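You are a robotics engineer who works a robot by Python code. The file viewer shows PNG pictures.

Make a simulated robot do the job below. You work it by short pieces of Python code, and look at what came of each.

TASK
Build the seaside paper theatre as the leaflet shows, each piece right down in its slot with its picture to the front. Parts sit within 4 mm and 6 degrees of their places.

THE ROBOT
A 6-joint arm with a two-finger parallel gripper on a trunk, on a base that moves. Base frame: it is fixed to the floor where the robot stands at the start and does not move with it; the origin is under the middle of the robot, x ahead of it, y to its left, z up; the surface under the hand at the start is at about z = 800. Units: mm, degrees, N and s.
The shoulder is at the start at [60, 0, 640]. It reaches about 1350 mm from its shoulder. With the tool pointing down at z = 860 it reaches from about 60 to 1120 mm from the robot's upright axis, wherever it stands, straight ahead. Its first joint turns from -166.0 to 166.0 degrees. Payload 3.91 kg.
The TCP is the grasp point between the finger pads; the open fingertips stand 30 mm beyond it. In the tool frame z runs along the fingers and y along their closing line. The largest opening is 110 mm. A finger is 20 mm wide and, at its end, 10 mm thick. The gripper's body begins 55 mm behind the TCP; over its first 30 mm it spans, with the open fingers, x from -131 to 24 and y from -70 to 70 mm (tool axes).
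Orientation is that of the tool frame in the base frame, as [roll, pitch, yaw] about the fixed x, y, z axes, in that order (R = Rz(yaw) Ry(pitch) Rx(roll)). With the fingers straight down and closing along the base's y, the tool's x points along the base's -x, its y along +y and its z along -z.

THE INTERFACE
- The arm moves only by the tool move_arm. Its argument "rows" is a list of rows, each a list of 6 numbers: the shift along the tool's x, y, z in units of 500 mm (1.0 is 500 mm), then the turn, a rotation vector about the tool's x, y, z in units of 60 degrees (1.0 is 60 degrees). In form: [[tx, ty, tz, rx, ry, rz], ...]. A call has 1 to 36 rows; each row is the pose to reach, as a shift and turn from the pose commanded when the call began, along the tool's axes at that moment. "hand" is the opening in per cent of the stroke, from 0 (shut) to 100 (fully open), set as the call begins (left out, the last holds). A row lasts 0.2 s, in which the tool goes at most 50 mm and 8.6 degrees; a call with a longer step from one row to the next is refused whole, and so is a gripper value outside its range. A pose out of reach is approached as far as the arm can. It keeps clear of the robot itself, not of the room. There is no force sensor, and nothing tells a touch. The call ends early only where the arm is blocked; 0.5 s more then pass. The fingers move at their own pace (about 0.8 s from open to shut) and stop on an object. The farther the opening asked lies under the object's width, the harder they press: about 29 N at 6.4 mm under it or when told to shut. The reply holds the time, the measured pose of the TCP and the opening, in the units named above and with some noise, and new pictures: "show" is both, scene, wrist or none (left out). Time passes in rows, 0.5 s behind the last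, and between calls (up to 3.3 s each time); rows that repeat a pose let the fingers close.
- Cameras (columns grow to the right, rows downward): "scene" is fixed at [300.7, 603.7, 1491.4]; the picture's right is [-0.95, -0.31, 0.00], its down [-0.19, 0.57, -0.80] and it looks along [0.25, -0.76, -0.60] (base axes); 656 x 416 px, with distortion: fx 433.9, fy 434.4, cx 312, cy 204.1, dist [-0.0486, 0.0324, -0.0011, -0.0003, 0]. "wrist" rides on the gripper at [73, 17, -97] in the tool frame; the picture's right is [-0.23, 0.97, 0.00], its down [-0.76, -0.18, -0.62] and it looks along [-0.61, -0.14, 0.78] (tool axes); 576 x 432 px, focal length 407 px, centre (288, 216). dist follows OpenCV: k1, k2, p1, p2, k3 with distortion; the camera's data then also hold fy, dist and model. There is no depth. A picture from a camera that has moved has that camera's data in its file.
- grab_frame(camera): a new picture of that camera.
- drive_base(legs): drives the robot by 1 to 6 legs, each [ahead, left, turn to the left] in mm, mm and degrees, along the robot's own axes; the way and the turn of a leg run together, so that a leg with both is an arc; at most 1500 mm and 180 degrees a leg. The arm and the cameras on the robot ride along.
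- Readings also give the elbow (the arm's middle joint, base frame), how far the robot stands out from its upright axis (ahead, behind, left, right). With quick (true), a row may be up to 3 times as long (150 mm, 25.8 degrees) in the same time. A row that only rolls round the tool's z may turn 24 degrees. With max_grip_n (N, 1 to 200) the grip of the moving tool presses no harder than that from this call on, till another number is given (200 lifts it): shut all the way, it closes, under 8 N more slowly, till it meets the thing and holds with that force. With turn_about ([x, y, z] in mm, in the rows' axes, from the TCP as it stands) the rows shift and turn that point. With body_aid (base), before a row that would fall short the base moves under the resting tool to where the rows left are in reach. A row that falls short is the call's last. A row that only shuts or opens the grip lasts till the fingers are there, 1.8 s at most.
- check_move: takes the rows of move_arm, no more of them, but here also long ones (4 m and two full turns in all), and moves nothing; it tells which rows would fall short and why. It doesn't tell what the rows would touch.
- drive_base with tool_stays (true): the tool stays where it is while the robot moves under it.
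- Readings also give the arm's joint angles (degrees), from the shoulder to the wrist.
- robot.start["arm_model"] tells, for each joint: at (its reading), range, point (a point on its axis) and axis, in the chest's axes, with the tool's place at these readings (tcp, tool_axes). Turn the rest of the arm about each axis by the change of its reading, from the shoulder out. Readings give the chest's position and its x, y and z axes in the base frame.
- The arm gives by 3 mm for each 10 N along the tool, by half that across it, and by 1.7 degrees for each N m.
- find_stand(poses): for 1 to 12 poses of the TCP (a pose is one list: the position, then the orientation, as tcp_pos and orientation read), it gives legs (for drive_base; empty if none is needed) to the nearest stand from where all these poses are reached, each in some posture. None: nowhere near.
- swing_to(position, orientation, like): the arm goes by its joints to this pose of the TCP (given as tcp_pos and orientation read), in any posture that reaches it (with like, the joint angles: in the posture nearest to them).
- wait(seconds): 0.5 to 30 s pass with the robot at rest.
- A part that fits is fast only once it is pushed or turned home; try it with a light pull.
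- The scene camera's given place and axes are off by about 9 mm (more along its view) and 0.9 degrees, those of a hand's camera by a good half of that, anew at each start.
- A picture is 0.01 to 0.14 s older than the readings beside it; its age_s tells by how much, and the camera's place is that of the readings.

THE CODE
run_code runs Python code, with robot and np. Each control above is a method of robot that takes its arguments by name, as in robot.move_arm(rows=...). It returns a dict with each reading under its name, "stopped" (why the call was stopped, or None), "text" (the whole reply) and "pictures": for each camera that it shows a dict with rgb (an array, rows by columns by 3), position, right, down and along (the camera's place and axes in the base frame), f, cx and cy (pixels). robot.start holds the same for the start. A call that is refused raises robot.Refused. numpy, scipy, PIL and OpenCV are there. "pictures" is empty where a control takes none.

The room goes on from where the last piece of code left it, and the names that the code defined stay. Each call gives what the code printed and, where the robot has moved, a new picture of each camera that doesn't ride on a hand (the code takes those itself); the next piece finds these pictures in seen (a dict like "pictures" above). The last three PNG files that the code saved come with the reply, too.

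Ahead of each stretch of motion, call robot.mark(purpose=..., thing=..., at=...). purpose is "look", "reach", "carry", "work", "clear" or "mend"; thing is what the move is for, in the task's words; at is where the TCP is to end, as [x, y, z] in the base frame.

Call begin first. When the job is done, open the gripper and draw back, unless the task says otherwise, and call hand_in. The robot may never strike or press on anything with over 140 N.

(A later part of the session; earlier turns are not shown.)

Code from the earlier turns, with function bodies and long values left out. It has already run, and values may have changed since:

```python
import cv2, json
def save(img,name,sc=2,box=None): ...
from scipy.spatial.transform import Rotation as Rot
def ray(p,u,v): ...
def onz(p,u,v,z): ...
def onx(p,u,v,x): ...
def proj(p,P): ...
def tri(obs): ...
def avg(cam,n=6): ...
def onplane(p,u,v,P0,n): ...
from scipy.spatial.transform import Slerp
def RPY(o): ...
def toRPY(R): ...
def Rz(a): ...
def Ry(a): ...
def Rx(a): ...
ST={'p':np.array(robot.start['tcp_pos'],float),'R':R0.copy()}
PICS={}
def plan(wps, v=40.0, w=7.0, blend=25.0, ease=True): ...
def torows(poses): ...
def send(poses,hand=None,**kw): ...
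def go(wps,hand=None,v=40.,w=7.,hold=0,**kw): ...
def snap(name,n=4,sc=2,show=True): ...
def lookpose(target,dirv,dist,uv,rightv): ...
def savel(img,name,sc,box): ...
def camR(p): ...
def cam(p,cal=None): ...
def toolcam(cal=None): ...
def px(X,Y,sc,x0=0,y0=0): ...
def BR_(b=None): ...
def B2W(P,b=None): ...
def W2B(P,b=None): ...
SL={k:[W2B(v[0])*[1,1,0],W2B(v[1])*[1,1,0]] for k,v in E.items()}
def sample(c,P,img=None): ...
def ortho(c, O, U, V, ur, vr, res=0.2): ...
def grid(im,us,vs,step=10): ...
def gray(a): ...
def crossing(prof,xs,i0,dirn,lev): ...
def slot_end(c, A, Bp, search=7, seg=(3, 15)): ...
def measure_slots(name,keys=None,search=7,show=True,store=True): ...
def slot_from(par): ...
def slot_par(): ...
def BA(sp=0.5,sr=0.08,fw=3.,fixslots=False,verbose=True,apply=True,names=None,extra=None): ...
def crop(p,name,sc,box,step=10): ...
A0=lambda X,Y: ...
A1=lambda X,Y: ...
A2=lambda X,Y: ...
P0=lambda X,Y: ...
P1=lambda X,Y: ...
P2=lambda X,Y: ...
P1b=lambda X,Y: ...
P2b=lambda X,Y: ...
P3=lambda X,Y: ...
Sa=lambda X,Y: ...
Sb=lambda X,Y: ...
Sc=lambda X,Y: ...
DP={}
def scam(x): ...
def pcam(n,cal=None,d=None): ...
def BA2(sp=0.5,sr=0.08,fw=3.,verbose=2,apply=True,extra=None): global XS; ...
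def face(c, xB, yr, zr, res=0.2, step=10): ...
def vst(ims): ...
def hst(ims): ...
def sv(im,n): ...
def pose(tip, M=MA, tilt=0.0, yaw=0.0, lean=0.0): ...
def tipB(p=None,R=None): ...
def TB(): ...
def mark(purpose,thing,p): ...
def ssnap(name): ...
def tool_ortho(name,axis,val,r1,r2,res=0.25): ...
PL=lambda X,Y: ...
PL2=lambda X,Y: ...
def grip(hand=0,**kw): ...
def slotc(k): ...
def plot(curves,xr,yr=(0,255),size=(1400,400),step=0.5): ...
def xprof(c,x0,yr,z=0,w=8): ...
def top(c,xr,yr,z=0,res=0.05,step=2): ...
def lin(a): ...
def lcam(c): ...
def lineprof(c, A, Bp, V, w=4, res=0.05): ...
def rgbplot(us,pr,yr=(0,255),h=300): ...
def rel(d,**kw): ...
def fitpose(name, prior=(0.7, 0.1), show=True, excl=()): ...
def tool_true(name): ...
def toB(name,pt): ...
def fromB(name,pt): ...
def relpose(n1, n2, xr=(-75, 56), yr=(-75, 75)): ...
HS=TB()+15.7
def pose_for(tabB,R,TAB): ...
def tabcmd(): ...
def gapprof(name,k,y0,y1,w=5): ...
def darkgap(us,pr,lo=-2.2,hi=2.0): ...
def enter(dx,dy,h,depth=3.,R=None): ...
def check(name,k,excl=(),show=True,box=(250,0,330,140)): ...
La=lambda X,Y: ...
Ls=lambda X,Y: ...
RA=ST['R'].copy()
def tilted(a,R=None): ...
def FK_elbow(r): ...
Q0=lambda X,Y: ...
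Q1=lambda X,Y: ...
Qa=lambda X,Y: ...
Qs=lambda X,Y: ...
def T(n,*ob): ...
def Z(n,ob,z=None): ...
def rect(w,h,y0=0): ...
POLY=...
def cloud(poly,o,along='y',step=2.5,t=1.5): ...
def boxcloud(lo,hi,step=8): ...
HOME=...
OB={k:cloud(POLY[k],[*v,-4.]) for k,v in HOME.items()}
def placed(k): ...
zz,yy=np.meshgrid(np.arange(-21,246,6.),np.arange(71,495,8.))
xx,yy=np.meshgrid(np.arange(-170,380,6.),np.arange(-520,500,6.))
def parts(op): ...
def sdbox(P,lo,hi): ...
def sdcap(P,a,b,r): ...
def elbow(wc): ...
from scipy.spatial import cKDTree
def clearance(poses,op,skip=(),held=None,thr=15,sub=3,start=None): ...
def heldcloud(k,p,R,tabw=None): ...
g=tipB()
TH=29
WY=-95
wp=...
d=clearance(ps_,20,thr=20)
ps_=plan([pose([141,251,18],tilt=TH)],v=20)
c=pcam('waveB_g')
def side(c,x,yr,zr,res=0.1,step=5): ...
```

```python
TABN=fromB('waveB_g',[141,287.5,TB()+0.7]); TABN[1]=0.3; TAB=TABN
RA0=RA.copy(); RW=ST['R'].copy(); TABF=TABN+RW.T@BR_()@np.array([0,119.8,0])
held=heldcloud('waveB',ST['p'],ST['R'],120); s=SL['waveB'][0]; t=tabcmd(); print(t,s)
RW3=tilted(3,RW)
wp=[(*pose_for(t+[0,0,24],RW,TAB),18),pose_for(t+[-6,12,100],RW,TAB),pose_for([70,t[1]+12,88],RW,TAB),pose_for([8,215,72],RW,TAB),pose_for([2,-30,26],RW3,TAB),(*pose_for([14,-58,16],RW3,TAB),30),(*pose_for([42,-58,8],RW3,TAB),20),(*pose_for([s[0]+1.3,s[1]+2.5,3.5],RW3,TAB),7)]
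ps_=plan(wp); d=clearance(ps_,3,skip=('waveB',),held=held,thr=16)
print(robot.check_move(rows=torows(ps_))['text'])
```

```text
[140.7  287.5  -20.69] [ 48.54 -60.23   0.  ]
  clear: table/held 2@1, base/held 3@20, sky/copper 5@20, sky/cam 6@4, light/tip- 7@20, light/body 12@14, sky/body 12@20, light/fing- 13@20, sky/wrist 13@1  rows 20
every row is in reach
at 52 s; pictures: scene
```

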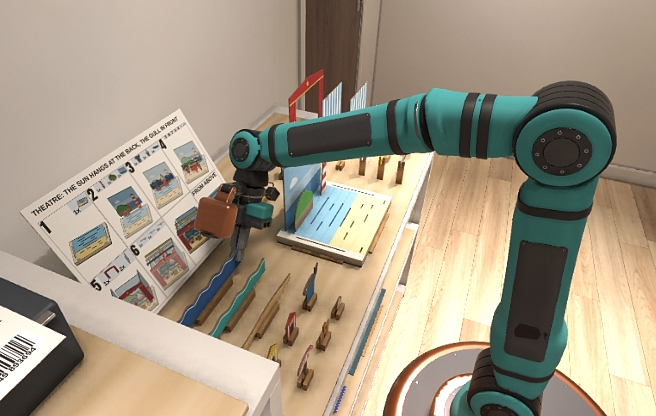

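```python
wp=[(*pose_for(t+[0,0,24],RW,TAB),18),pose_for(t+[1,14,98],RW,TAB),(*pose_for(t+[-25,18,116],RW,TAB),32),pose_for([60,t[1]+10,92],RW,TAB),pose_for([0,215,72],RW,TAB),pose_for([-4,-25,26],RW3,TAB),(*pose_for([8,-58,16],RW3,TAB),24),(*pose_for([42,-58,8],RW3,TAB),18),(*pose_for([s[0]+1.3,s[1]+2.5,3.5],RW3,TAB),6)]
ps_=plan(wp); d=clearance(ps_,3,skip=('waveB',),held=held,thr=18)
mark('carry','blue wave',pose_for([s[0],s[1],-17],RW,TAB)[0])
send(ps_)
snap('waveB_h',n=6,sc=2); _=measure_slots('waveB_h',search=4); fitpose('waveB_h',excl=('sky','hill','light','waveB'),prior=(1.2,0.15))
print('near corner',toB('waveB_h',TABN),'far',toB('waveB_h',TABF))
c=ssnap('waveB_h'); crop(c,'b.png',6,(240,80,420,280))
c=pcam('waveB_h'); sv(hst([top(c,(58,40),(-90,-40),0,0.05)]),'c.png')
```

```text
clear: table/held 2@1, base/held 3@21, sky/copper 5@21, light/tip- 7@21, sky/cam 10@1, sky/body 12@21, light/fing- 13@21, sky/wrist 13@1, light/body 17@14, sky/block 17@21, light/held 17@21, hill/held 17@21  rows 21
t 56.7 cmd [ 557.44 -329.58  894.34] err [-2.74 -1.32 -0.04] rot [-0.1, 0.01, -0.04] open 1.8 J [42.0, 7.5, 0.0, 103.1, 24.5, 90.2, -132.8] stop None
castle 0 d [-1.17  5.02] w 2.92 c 189 [526.13  97.53]
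castle 1 d [-1.25  4.96] w 2.90 c 180 [507.23 129.7 ]
parasol 0 d [-0.76  4.11] w 3.02 c 174 [496.78  61.84]
parasol 1 d [-0.77  4.31] w 3.05 c 171 [484.9   90.36]
hutY 0 d [-1.    5.78] w 2.81 c 190 [463.36 142.92]
dune 0 d [-0.56  4.84] w 2.97 c 188 [433.17 109.33]
dune 1 d [-0.73  5.81] w 2.92 c 142 [418.41 172.46]
waveG 0 d [-0.19  4.6 ] w 3.03 c 175 [387.11 108.35]
waveG 1 d [-0.37  5.77] w 2.90 c 162 [383.71 184.29]
boat 0 d [0.12 4.89] w 2.92 c 122 [345.36 128.64]
boat 1 d [0.05 4.78] w 3.08 c 123 [348.85 153.83]
whale 0 d [0.08 7.  ] w 2.66 c 138 [353.05 185.26]
wallR 1 d [0.98 3.34] w 3.13 c 57 [239.33  40.73]
waveB_h n 13 rms 0.32 dev(B) [-0.49 -1.78 -1.53] rot(B) [-0.08 -0.05 -0.12]
near corner [ 49.51 -59.61   1.89] far [49.76 60.04  7.98]
at 57 s; pictures: scene, waveB_h.png, b.png, c.png
```

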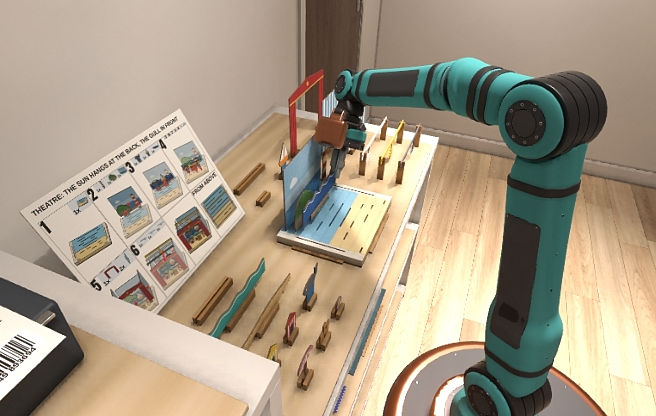

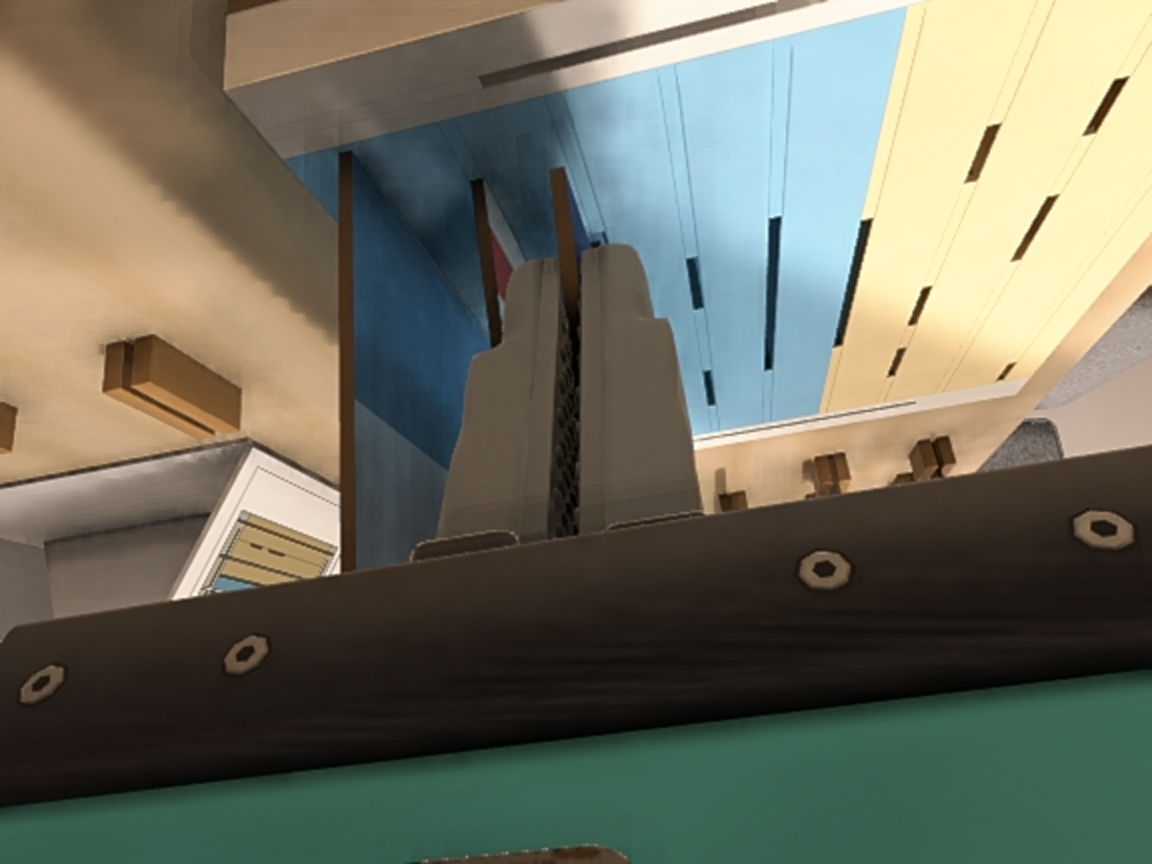

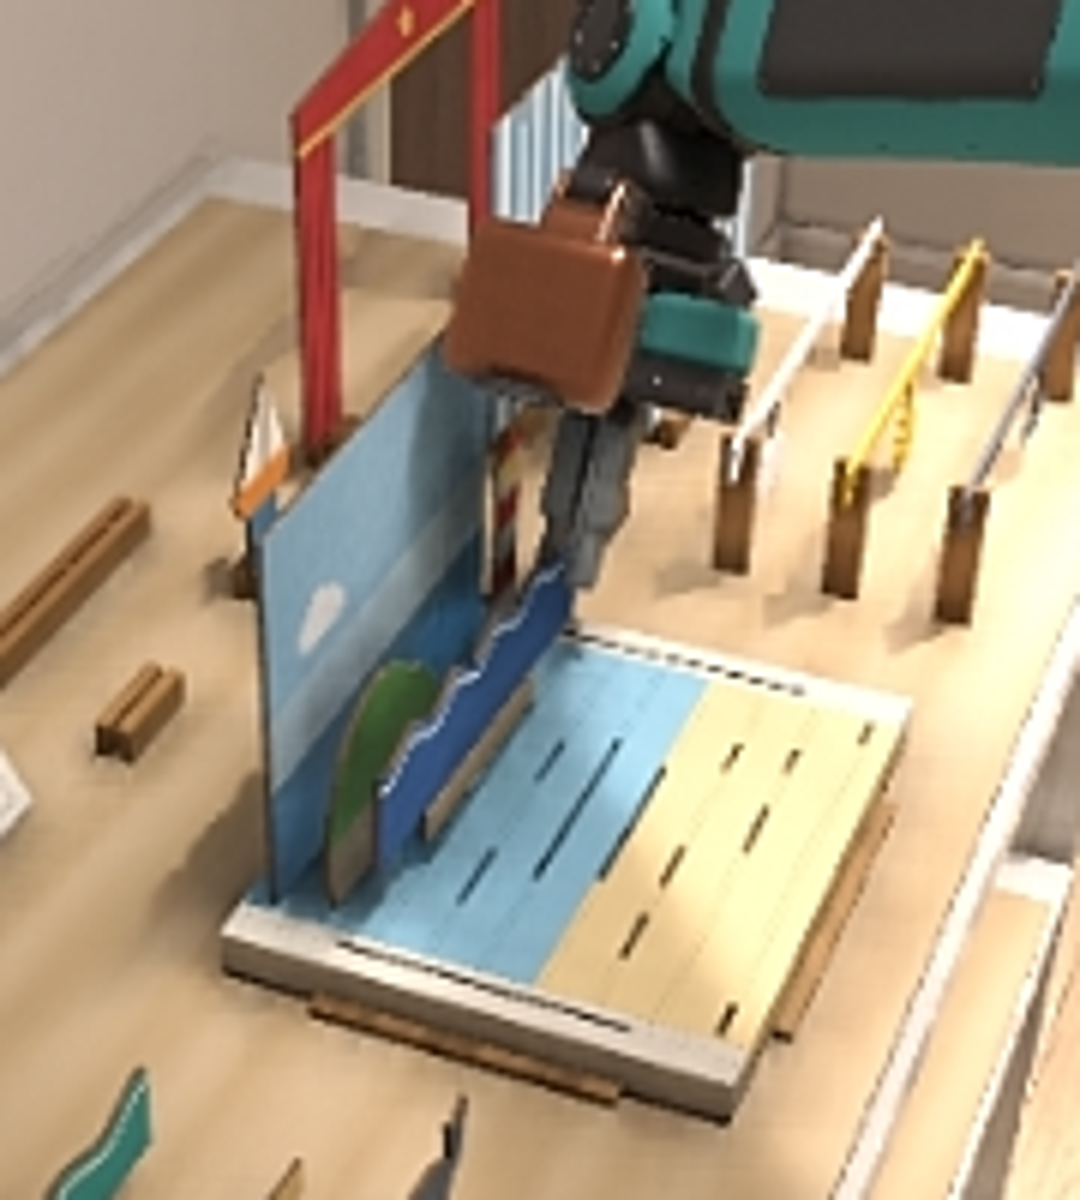

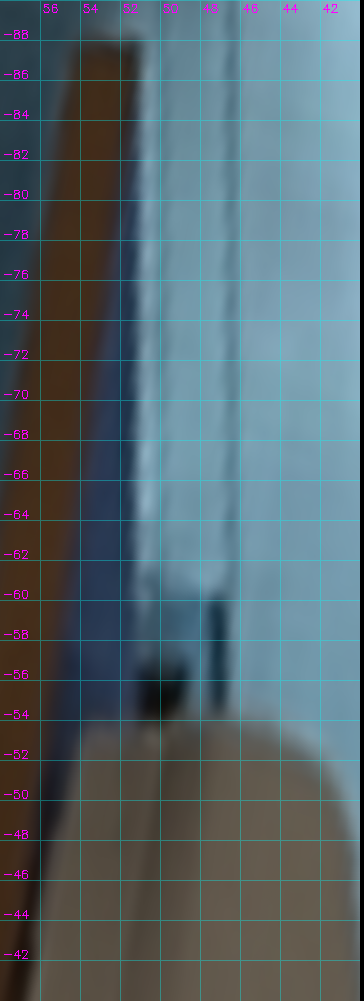

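```python
def measure_slots(name,keys=None,search=7,show=True,store=False):
    c=pcam(name); out=[]
    for k,(a,b) in SL.items():
        for e in (0,1):
            A,Bp=B2W(SL[k][e]),B2W(SL[k][1-e]); uv=proj(c,A)[0]
            if not(4<uv[0]<572 and 4<uv[1]<262-(uv[0]-288)*0.16): continue
            try: r=slot_end(c,A,Bp,search)
            except Exception: r=None
            if r is None: continue
            P,wd,ct=r
            if not(2.2<wd<4.0 and ct>35): continue
            uv=proj(c,P)[0]; out.append((name,k,e,*uv))
            if show: print(k,e,'d',(W2B(P)-SL[k][e])[:2],'w %.2f c %.0f'%(wd,ct),uv)
    return out
import warnings; warnings.filterwarnings('ignore')
for i in range(2): fitpose('waveB_h',excl=('sky','hill','light','waveB'),prior=(2,0.2))
_=measure_slots('waveB_h',search=4)
print('near corner',toB('waveB_h',TABN),'far',toB('waveB_h',TABF))
c=pcam('waveB_h'); im,us,vs=ortho(c,B2W([0,0,0]),BR_()[:,0],BR_()[:,1],(58,40),(-92,-48),0.04); sv(hst([grid(im*1.5,us,vs,2),np.clip(crop('waveB_h',None,16,(270,70,320,135))*1.5,0,255)]),'c.png')
```

```text
waveB_h n 18 rms 0.25 dev(B) [-0.4  -2.03 -1.32] rot(B) [-0.11 -0.08 -0.09]
waveB_h n 18 rms 0.25 dev(B) [-0.39 -2.02 -1.31] rot(B) [-0.12 -0.08 -0.09]
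archL 0 d [-0.02  1.14] w 2.71 c 143 [505.61 181.35]
archL 1 d [-0.03 -0.  ] w 2.75 c 141 [499.43 189.59]
castle 0 d [0.09 0.16] w 2.84 c 191 [526.1   97.54]
castle 1 d [ 0.08 -0.54] w 2.86 c 179 [507.29 129.68]
parasol 0 d [ 0.04 -0.13] w 3.00 c 172 [496.74  61.83]
parasol 1 d [ 0.04 -0.27] w 3.01 c 171 [484.96  90.35]
hutY 0 d [0.01 0.26] w 2.78 c 182 [463.33 142.96]
hutY 1 d [0.   0.29] w 2.78 c 169 [455.38 162.18]
hutR 0 d [-0.03  0.5 ] w 2.82 c 145 [450.71 173.65]
hutR 1 d [ 0.02 -0.26] w 2.79 c 152 [444.87 187.59]
dune 0 d [-0.03  0.14] w 2.94 c 188 [433.13 109.34]
dune 1 d [-0.04 -0.37] w 2.88 c 142 [418.44 172.44]
waveG 0 d [-0.03  0.08] w 2.97 c 175 [387.11 108.34]
waveG 1 d [-0.03 -0.55] w 2.85 c 161 [383.74 184.29]
boat 0 d [0.01 0.21] w 2.91 c 122 [345.35 128.64]
boat 1 d [-0.03 -0.41] w 3.04 c 123 [348.87 153.82]
whale 0 d [0.1  0.37] w 2.73 c 137 [353.01 184.98]
whale 1 d [ 0.03 -0.47] w 2.87 c 137 [355.45 202.02]
wallR 1 d [ 0.36 -0.14] w 3.09 c 58 [239.3   40.74]
wallL 0 d [-0.14  0.47] w 3.94 c 87 [457.52 200.74]
near corner [ 49.62 -59.88   2.08] far [49.79 59.77  8.1 ]
at 57 s; pictures: c.png
```

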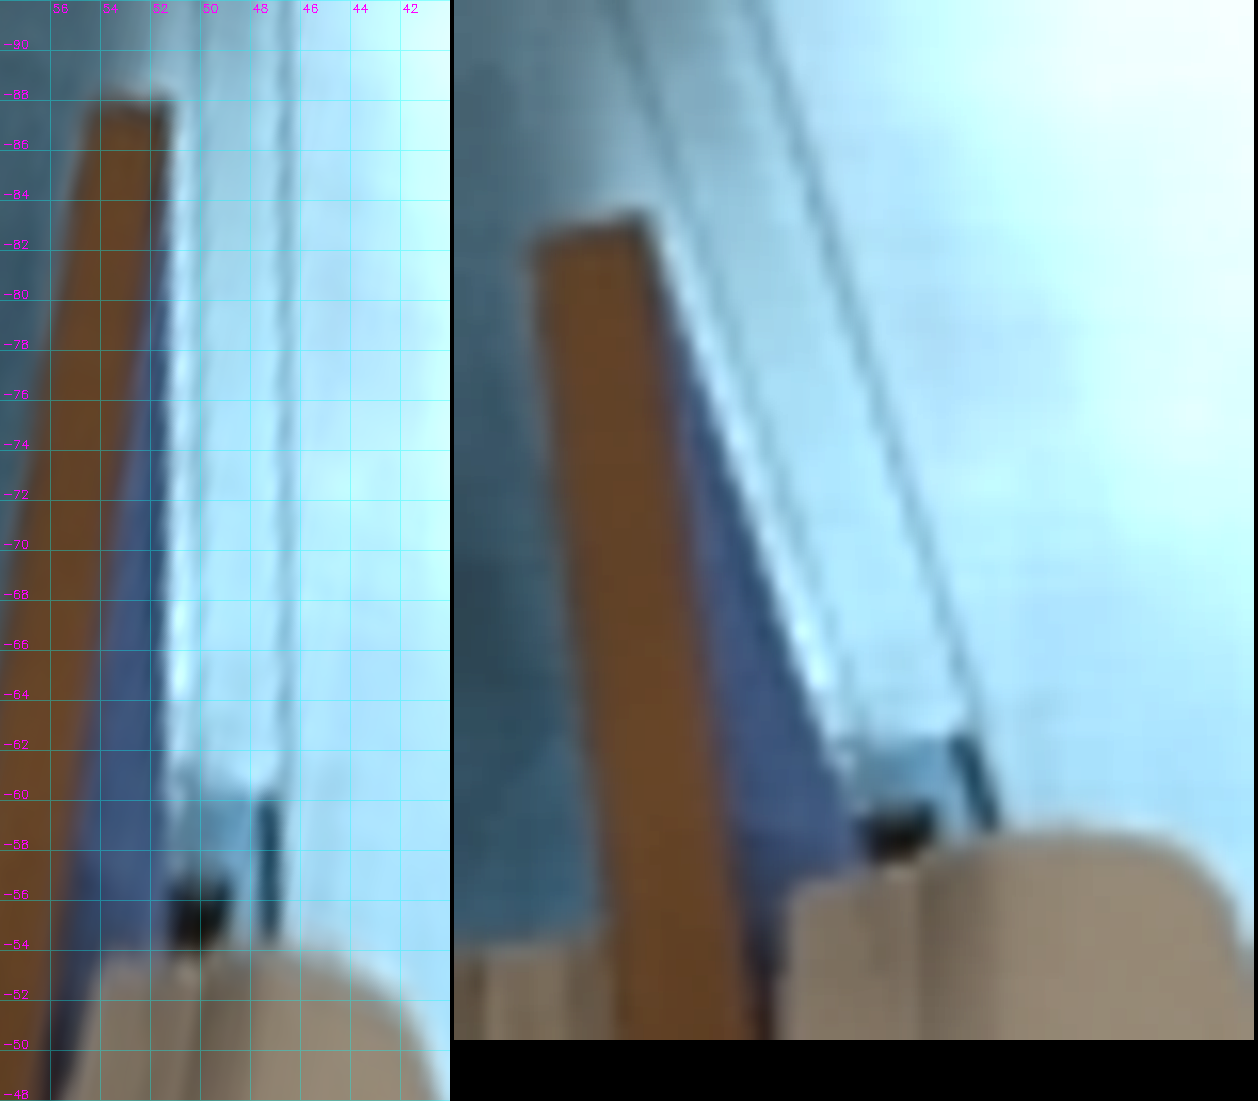

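```python
print(np.abs(PICS['waveB_h']['rgb'][88:125,278:290].astype(float)-PICS['waveB_g']['rgb'][88:125,278:290]).mean())
def check(name,k,excl=(),show=True,box=(250,0,330,140),like=None,gain=1.):
    snap(name,n=5,show=False)
    if like: DP[name]=DP[like].copy()
    for i in range(2): fitpose(name,excl=tuple(excl)+(k,),prior=(2,0.2),show=i==1)
    print('tab now',toB(name,TAB),'cmd',tabcmd(),'slot',slotc(k))
    if show: sv(crop(name,None,8,box)*gain,'a.png')
t=tabcmd()
send([pose_for(t+[-1.55,2.3,z],RW3,TAB) for z in (0,-0.6,-1.6,-3.0,-5.0)])
check('waveB_h2','waveB',('sky','hill','light'),like='waveB_h',box=(255,60,335,150),gain=1.5); print('far',toB('waveB_h2',TABF))
```

```text
12.993243243243244
t 58.1 cmd [ 556.05 -327.18  889.34] err [-4.05 -1.52  0.16] rot [-0.1, 0.01, -0.04] open 1.8 J [42.0, 7.5, 0.0, 103.8, 24.6, 89.6, -133.0] stop None
waveB_h2 n 18 rms 0.23 dev(B) [-0.33 -1.96 -1.55] rot(B) [-0.11 -0.09 -0.09]
tab now [ 48.14 -57.51  -3.16] cmd [ 48.29 -55.43  -1.5 ] slot [48.54  0.03  0.  ]
far [48.33 62.14  2.88]
at 58 s; pictures: scene, a.png
```

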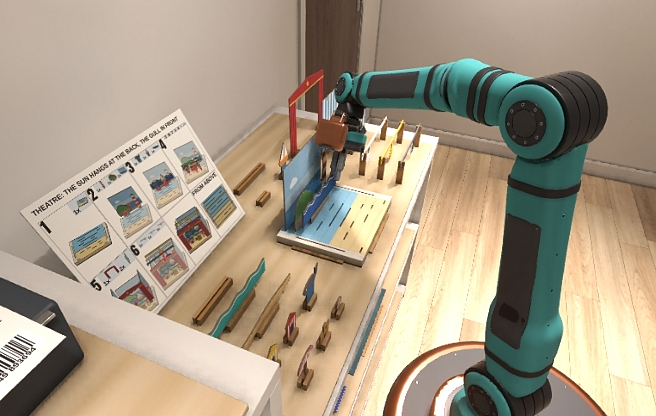

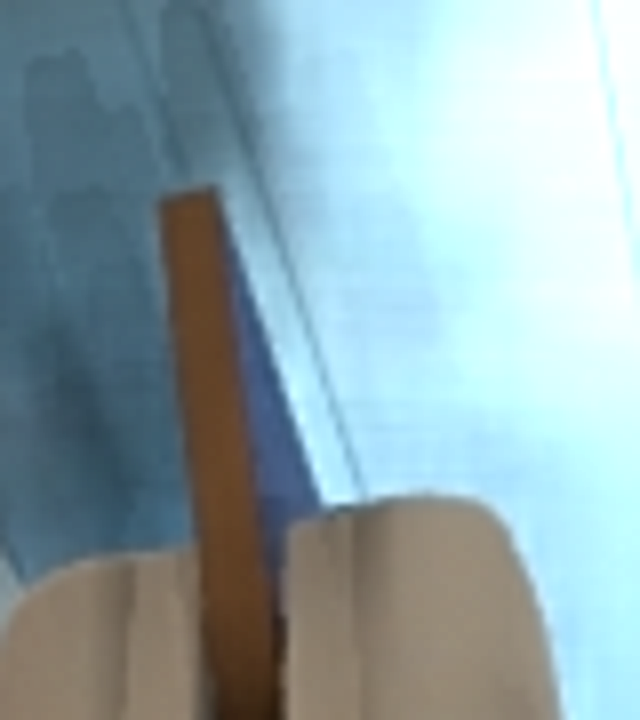

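```python
t=tabcmd()
send([pose_for(t+[0.2,-1.8,0],RW3,TAB),pose_for(t+[0.25,-3.5,0],RW3,TAB),pose_for(t+[0.25,-3.7,0],tilted(2.6,RW),TAB),pose_for(t+[0.25,-3.7,0],tilted(1.9,RW),TAB),pose_for(t+[0.25,-3.6,0],tilted(1.2,RW),TAB),pose_for(t+[0.25,-3.4,-0.3],tilted(0.5,RW),TAB),pose_for(t+[0.25,-3.1,-0.8],RW,TAB)])
check('waveB_h3','waveB',('sky','hill','light'),like='waveB_h2',box=(255,60,335,150),gain=1.5); print('far',toB('waveB_h3',TABF))
c=ssnap('waveB_h3'); crop(c,'b.png',10,(270,140,370,250))
```

```text
t 59.8 cmd [ 556.31 -326.97  891.3 ] err [-0.21  0.27 -0.5 ] rot [0.51, 0.14, -0.04] open 1.8 J [41.3, 7.0, 0.0, 103.7, 22.8, 88.6, -132.2] stop None
waveB_h3 n 19 rms 0.29 dev(B) [ 0.04 -0.86 -1.46] rot(B) [0.61 0.17 0.1 ]
tab now [ 48.29 -58.71  -3.22] cmd [ 48.54 -58.53  -2.3 ] slot [48.54  0.03  0.  ]
far [48.09 61.09 -1.95]
at 60 s; pictures: scene, a.png, b.png
```

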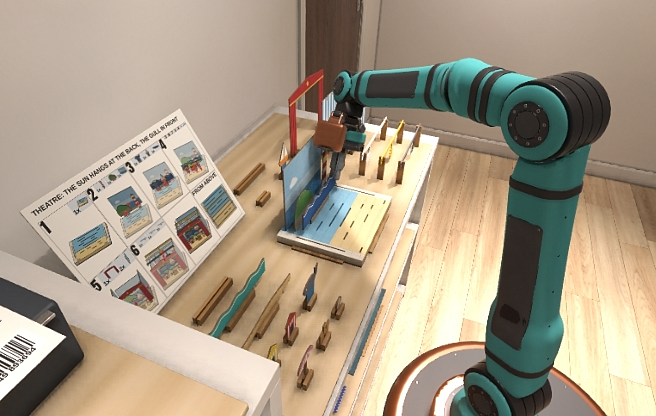

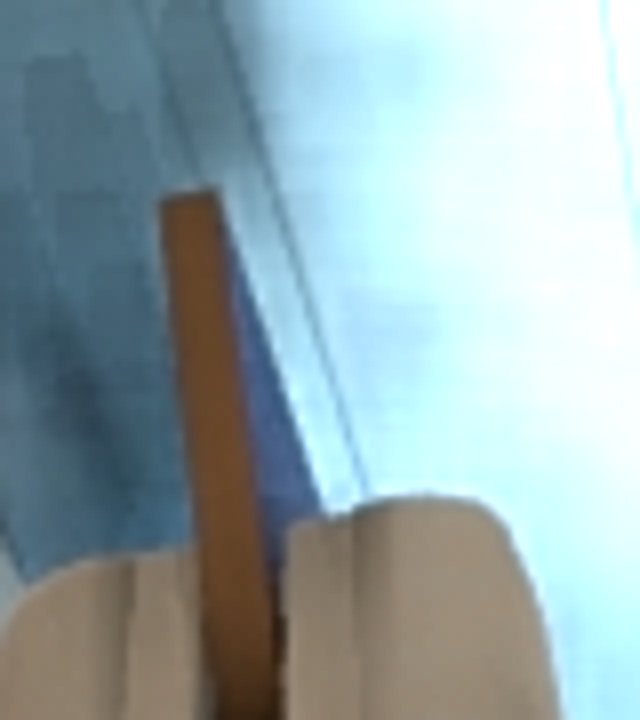

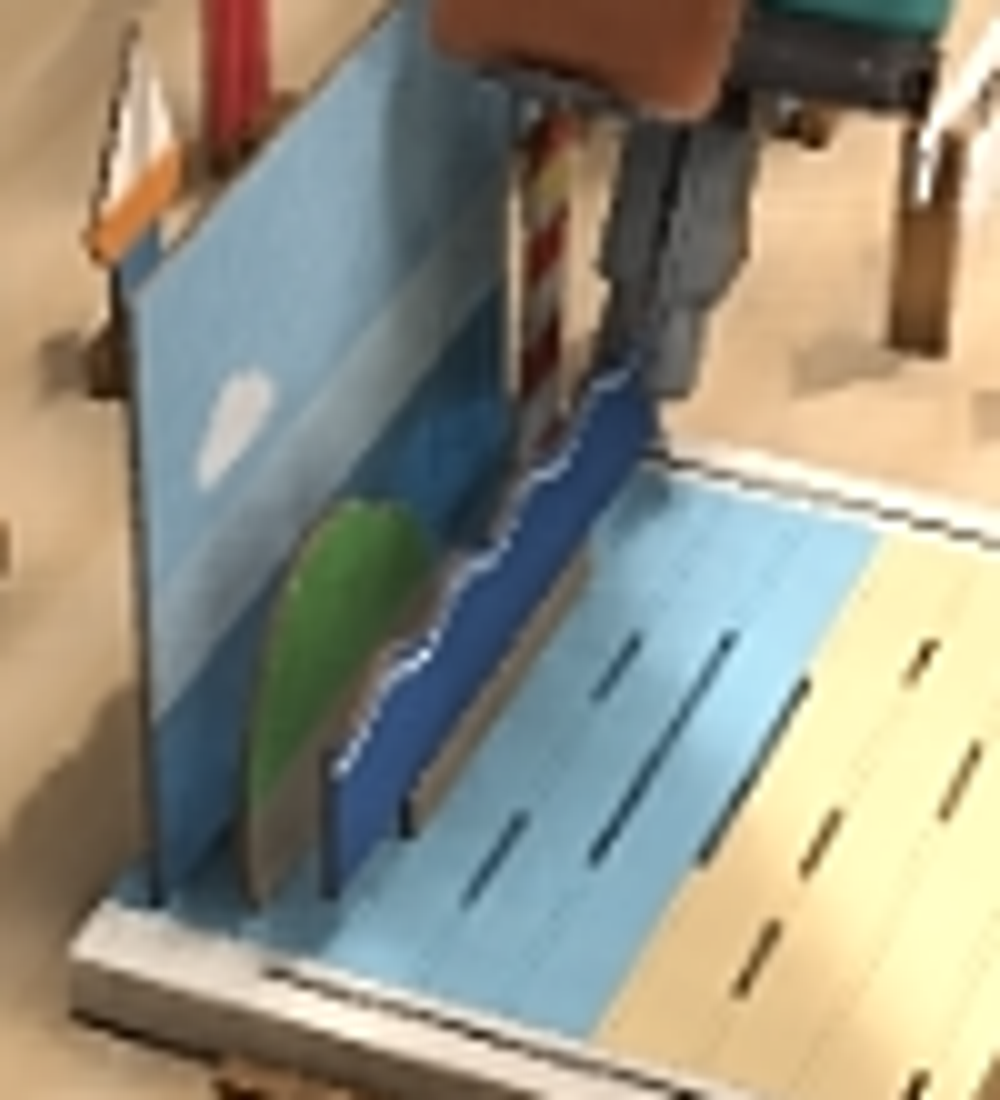

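```python
t=tabcmd()
send([pose_for(t+[0,0.7,-0.8],RW,TAB),pose_for(t+[0,1.2,-2.0],RW,TAB),pose_for(t+[0,1.7,-3.5],RW,TAB),pose_for(t+[0,2.0,-5.5],RW,TAB)])
check('waveB_h4','waveB',('sky','hill','light'),like='waveB_h2',box=(255,60,335,150),gain=1.5); print('far',toB('waveB_h4',TABF))
c=ssnap('waveB_h4'); crop(c,'b.png',10,(270,140,370,250))
```

```text
t 60.9 cmd [ 556.44 -324.98  885.8 ] err [-3.74  0.18  2.2 ] rot [0.01, 0.09, 0.01] open 1.8 J [41.1, 6.8, 0.0, 104.3, 22.6, 87.6, -132.2] stop None
waveB_h4 n 19 rms 0.28 dev(B) [-0.31 -1.42 -0.37] rot(B) [0.02 0.05 0.07]
tab now [ 48.11 -57.93  -8.16] cmd [ 48.54 -56.53  -7.8 ] slot [48.54  0.03  0.  ]
far [47.96 61.87 -8.12]
at 61 s; pictures: scene, a.png, b.png
```

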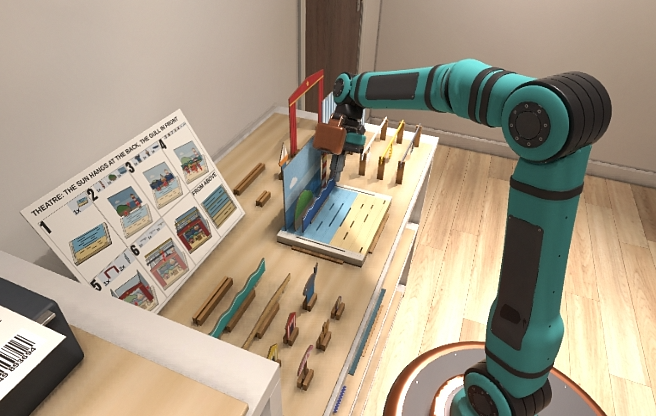

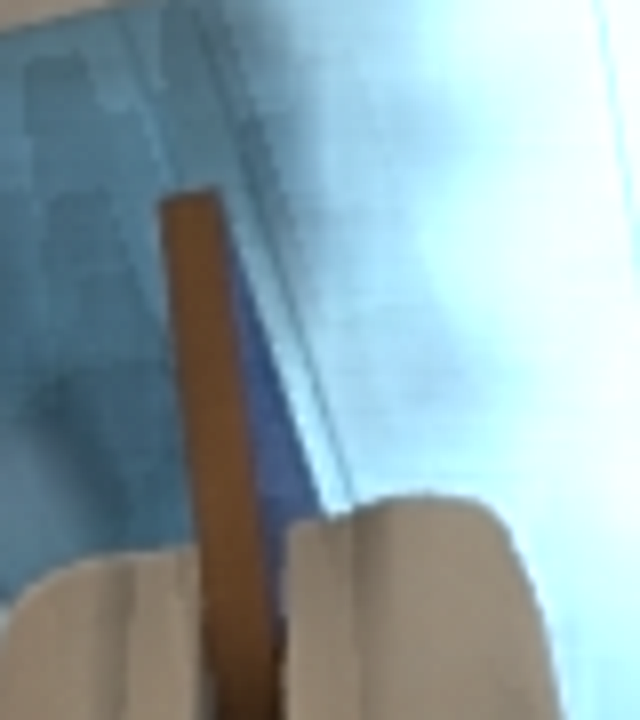

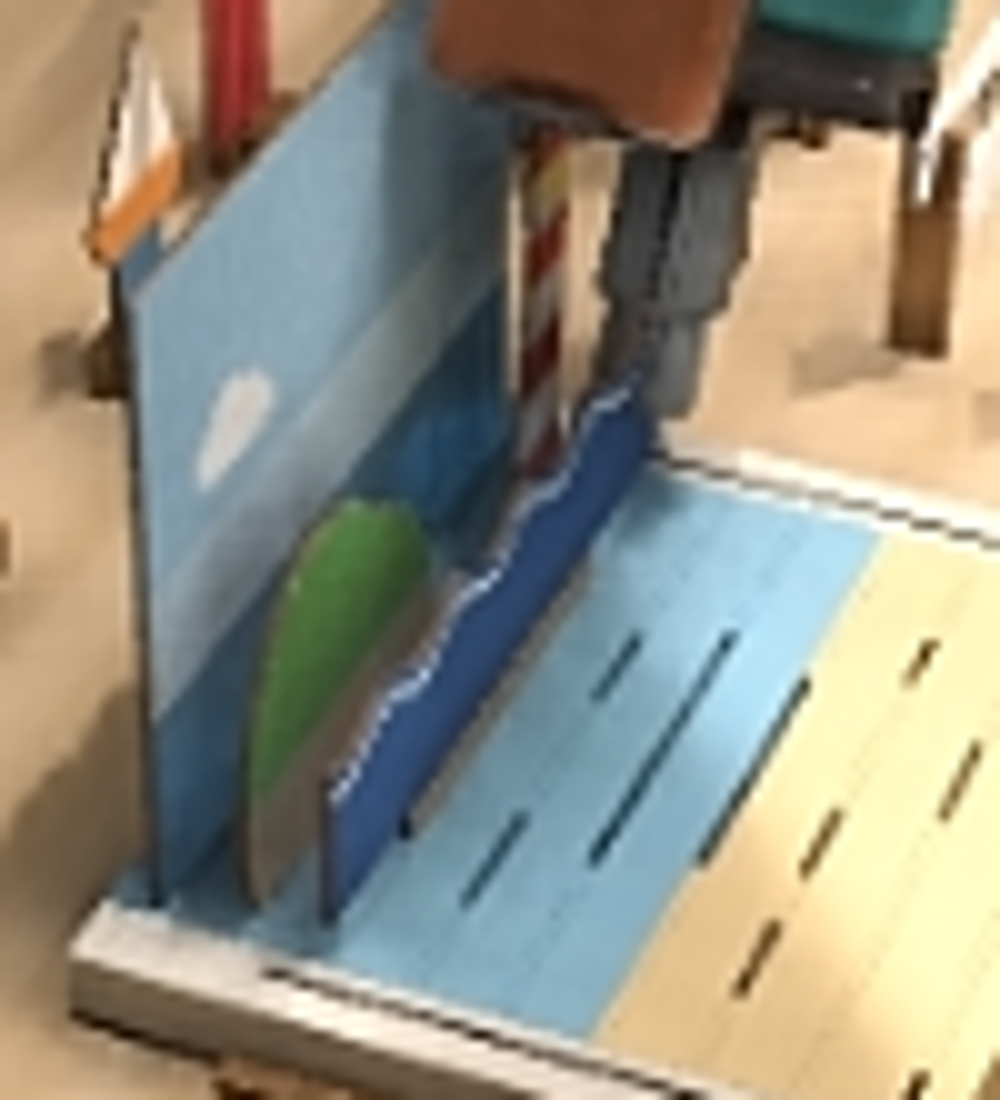

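```python
rel([0,-0.2,-12.3],v=6)
check('waveB_h5','waveB',('sky','hill','light'),like='waveB_h2',box=(255,60,335,150),gain=1.5); print('far',toB('waveB_h5',TABF))
c=ssnap('waveB_h5'); crop(c,'b.png',10,(270,140,370,250))
```

```text
t 62.0 cmd [ 556.43 -325.18  873.5 ] err [-2.03 -0.92  1.9 ] rot [0.11, 0.17, 0.26] open 1.8 J [41.1, 7.2, 0.0, 104.9, 22.6, 86.8, -132.6] stop None
Traceback (most recent call last):
  File "code59", line 3, in <module>
    check('waveB_h5','waveB',('sky','hill','light'),like='waveB_h2',box=(255,60,335,150),gain=1.5); print('far',toB('waveB_h5',TABF))
    ~~~~~^^^^^^^^^^^^^^^^^^^^^^^^^^^^^^^^^^^^^^^^^^^^^^^^^^^^^^^^^^^^^^^^^^^^^^^^^^^^^^^^^^^^^^^^^
  File "code56", line 6, in check
    for i in range(2): fitpose(name,excl=tuple(excl)+(k,),prior=(2,0.2),show=i==1)
                       ~~~~~~~^^^^^^^^^^^^^^^^^^^^^^^^^^^^^^^^^^^^^^^^^^^^^^^^^^^^
  File "code25", line 10, in fitpose
    P=B2W(np.array([SL[o[1]][o[2]] for o in ob])); uv=np.array([o[3:5] for o in ob])
  File "code10", line 4, in B2W
    def B2W(P,b=None): b=b or BASE; return np.array(P,float)@BR_(b).T+b['o']
                                           ~~~~~~~~~~~~~~~~~^~~~~~~~~
ValueError: matmul: Input operand 1 has a mismatch in its core dimension 0, with gufunc signature (n?,k),(k,m?)->(n?,m?) (size 3 is different from 0)
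at 62 s; pictures: scene
```

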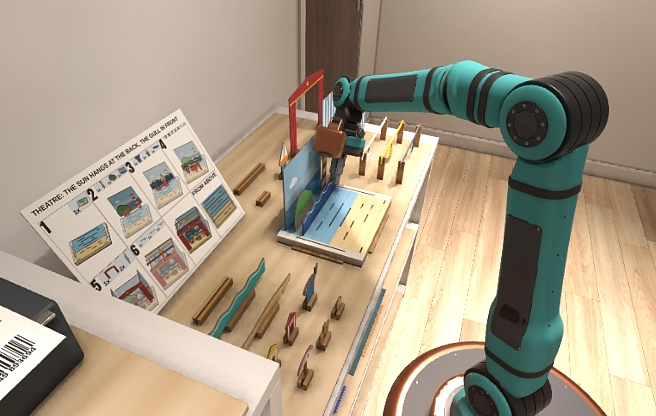

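```python
DP['waveB_h5']=np.zeros(6)
for i in range(3): fitpose('waveB_h5',excl=('sky','hill','light','waveB'),prior=(2,0.2))
print(toB('waveB_h5',TABN),toB('waveB_h5',TABF))
sv(crop('waveB_h5',None,2.5,(0,0,576,300))*1.3,'a.png')
c=ssnap('waveB_h5'); crop(c,'b.png',10,(270,140,370,250))
```

```text
waveB_h5 n 14 rms 0.32 dev(B) [ 0.22 -1.37  1.97] rot(B) [0.14 0.17 0.13]
waveB_h5 n 18 rms 0.29 dev(B) [ 0.34 -1.49  2.25] rot(B) [0.06 0.11 0.21]
waveB_h5 n 18 rms 0.28 dev(B) [ 0.35 -1.48  2.26] rot(B) [0.06 0.12 0.21]
[ 48.57 -58.15 -17.79] [ 48.13  61.65 -17.66]
at 62 s; pictures: a.png, b.png
```

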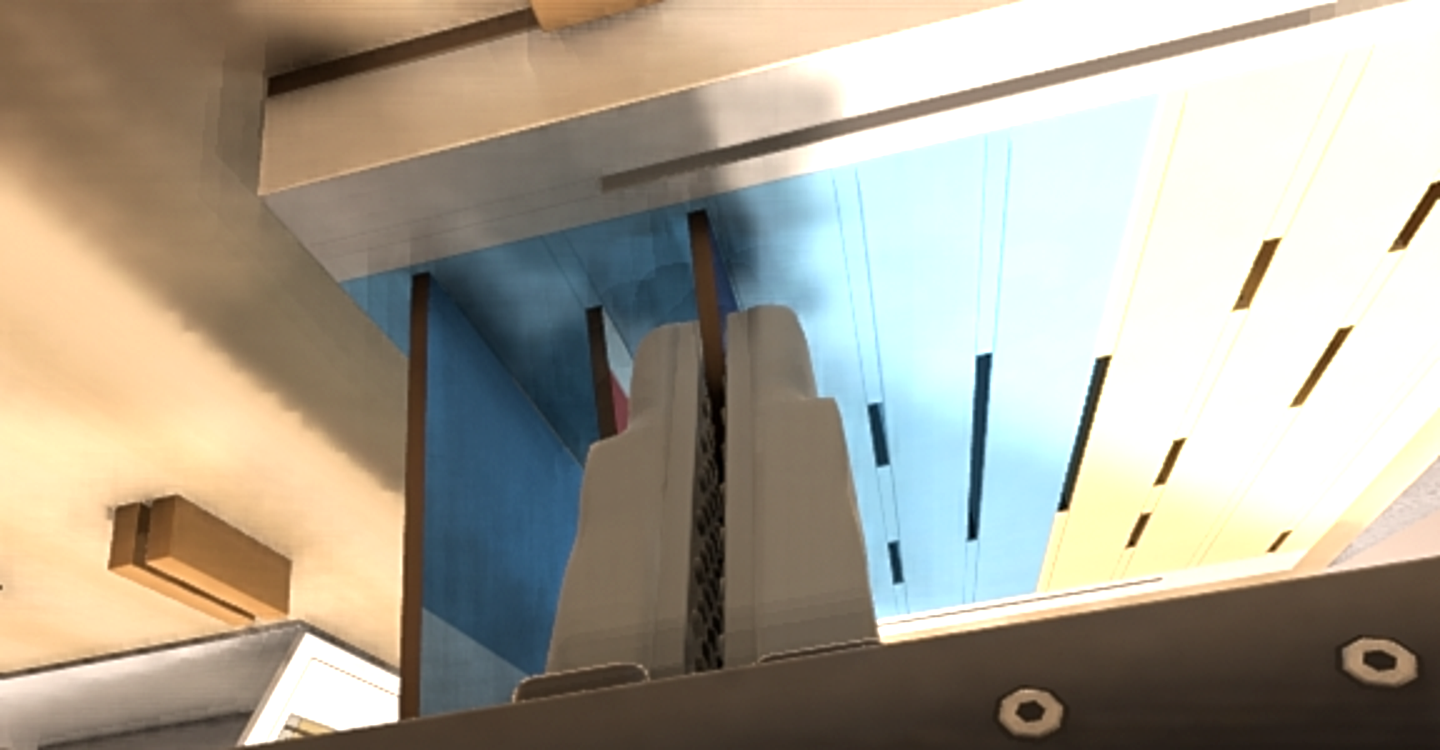

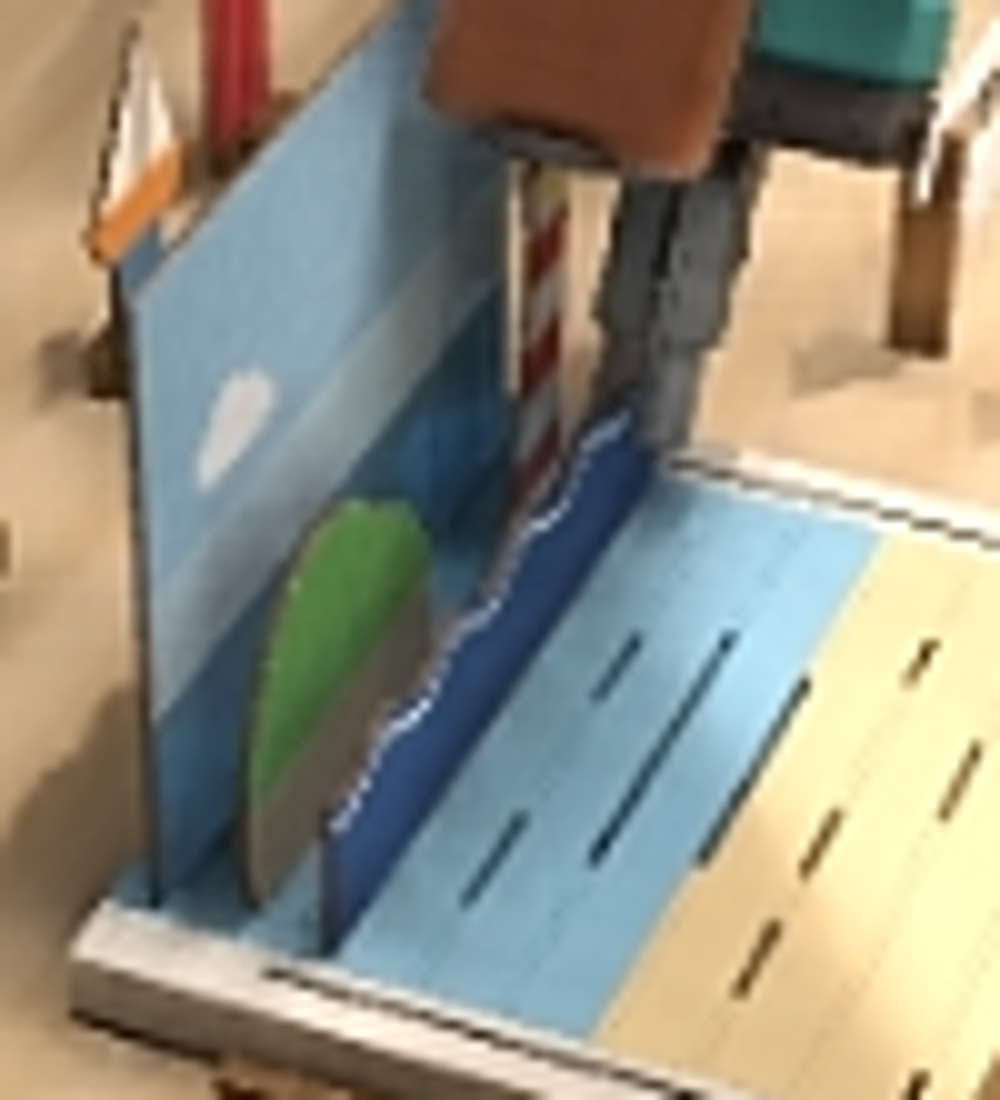

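```python
placed('waveB')
def check(name,k,excl=(),show=True,box=(250,0,330,140),like=None,gain=1.):
    snap(name,n=5,show=False); best=None
    for d0 in ([DP[like].copy()] if like else [])+[np.zeros(6)]:
        DP[name]=d0
        try:
            for i in range(2): fitpose(name,excl=tuple(excl)+(k,),prior=(2,0.2),show=False)
            break
        except Exception as e: print('fit failed',e)
    fitpose(name,excl=tuple(excl)+(k,),prior=(2,0.2))
    print('tab now',toB(name,TAB),'cmd',tabcmd(),'slot',slotc(k))
    if show: sv(crop(name,None,8,box)*gain,'a.png')
g=tipB(); print(g)
wp=[(*pose(g+[0,-24,42],tilt=TH),25),pose([48,-140,125],tilt=20),pose([150,-135,140],tilt=3),(*pose([211,-124.7,104]),28)]
ps_=plan(wp); d=clearance(ps_,10,thr=18)
if d>2:
    mark('clear','blue wave',pose(g+[0,-24,42],tilt=TH)[0])
    grip(9)
    mark('reach','boat',pose([211,-124.7,62])[0])
    send(ps_[:4]); send(ps_[4:],hand=18)
    snap('boat_a',n=5,sc=2); c=pcam('boat_a')
    sv(hst([top(c,(224,196),(-150,-100),HS,0.06),top(c,(224,196),(-160,-110),TB()+65,0.06),top(c,(224,196),(-150,-100),TB()+113,0.06)]),'c.png'); print(tipB())
```

```text
[ 48.84 -93.23  18.59]
  clear: waveB/tip+ 3@2, waveB/fing+ 3@1, waveB/fing- 4@1, waveB/tip- 4@1, light/tip- 5@1, sky/body 6@1, sky/copper 6@2, light/fing- 9@1, boat/tip- 11@11, boat/tip+ 11@11, base/tip+ 15@1, base/tip- 15@1  rows 11
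t 62.7 cmd [ 556.43 -325.18  873.5 ] err [-2.43 -0.42  0.4 ] rot [-0.28, 0.28, 0.21] open 10.3 J [41.0, 7.2, 0.0, 105.2, 22.5, 86.2, -132.7] stop None
t 64.1 cmd [ 553.57 -360.71  957.32] err [-2.07  0.11 -1.42] rot [0.16, -0.1, 0.22] open 10.3 J [42.3, 6.2, 0.0, 96.8, 18.2, 92.1, -130.6] stop None
t 66.3 cmd [ 717.14 -352.71  962.67] err [-2.64 -0.09  0.63] rot [0.1, -0.01, 0.06] open 20.3 J [28.3, 14.3, 0.0, 83.9, 0.0, 81.8, -114.6] stop None
[ 211.  -124.7  104. ]
at 66 s; pictures: scene, boat_a.png, c.png
```

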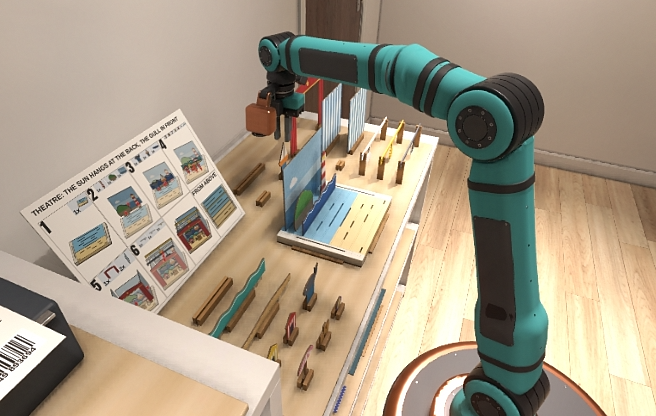

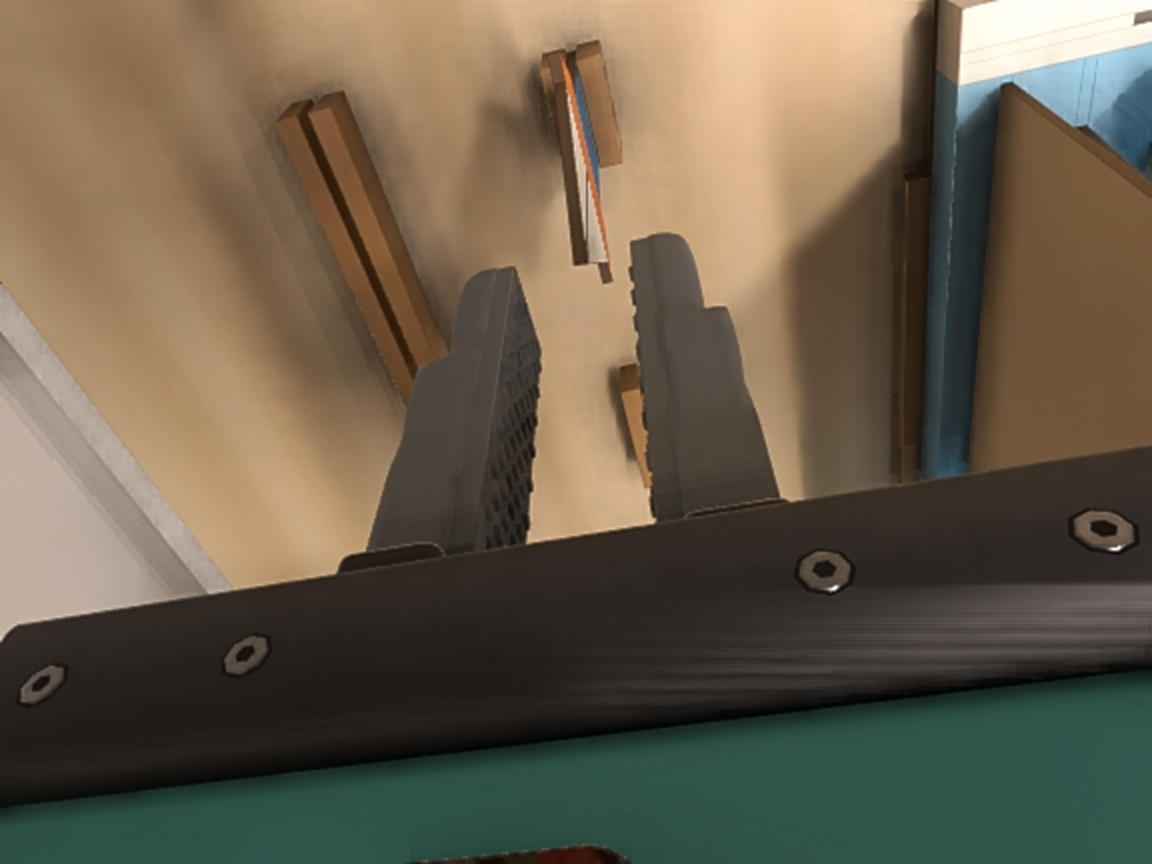

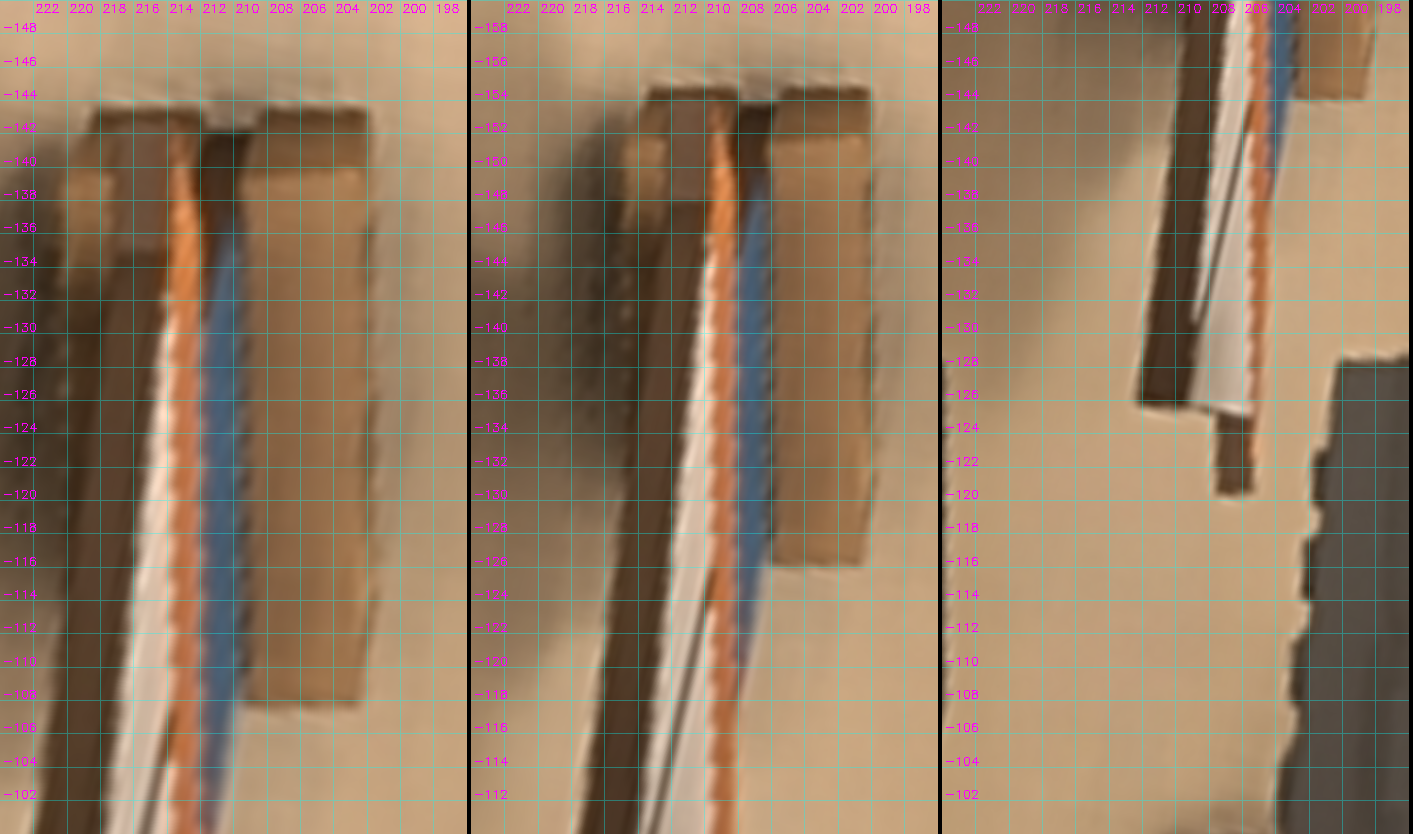

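```python
ps_=plan([pose([211.4,-124.5,62])],v=25); clearance(ps_,20,thr=20,skip=('boat',))
send(ps_); grip(0)
snap('boat_g',n=6,show=False); c=pcam('boat_g')
sv(hst([top(c,(222,198),(-148,-104),HS,0.05),top(c,(222,198),(-148,-104),TB(),0.05),crop('boat_g',None,6,(250,0,330,146))]),'c.png'); print(tipB())
```

```text
clear: arch/cam 20@4  rows 4
t 67.6 cmd [ 717.55 -352.54  920.67] err [-3.55  1.44  1.33] rot [0.1, -0.01, 0.06] open 20.3 J [28.2, 14.7, 0.0, 87.6, 0.0, 77.6, -114.5] stop None
t 68.2 cmd [ 717.55 -352.54  920.67] err [-3.95  0.84  0.33] rot [0.11, 0.09, 0.06] open 2.0 J [28.3, 14.6, 0.0, 87.6, 0.1, 77.7, -114.6] stop None
[ 211.4 -124.5   62. ]
at 68 s; pictures: scene, c.png
```

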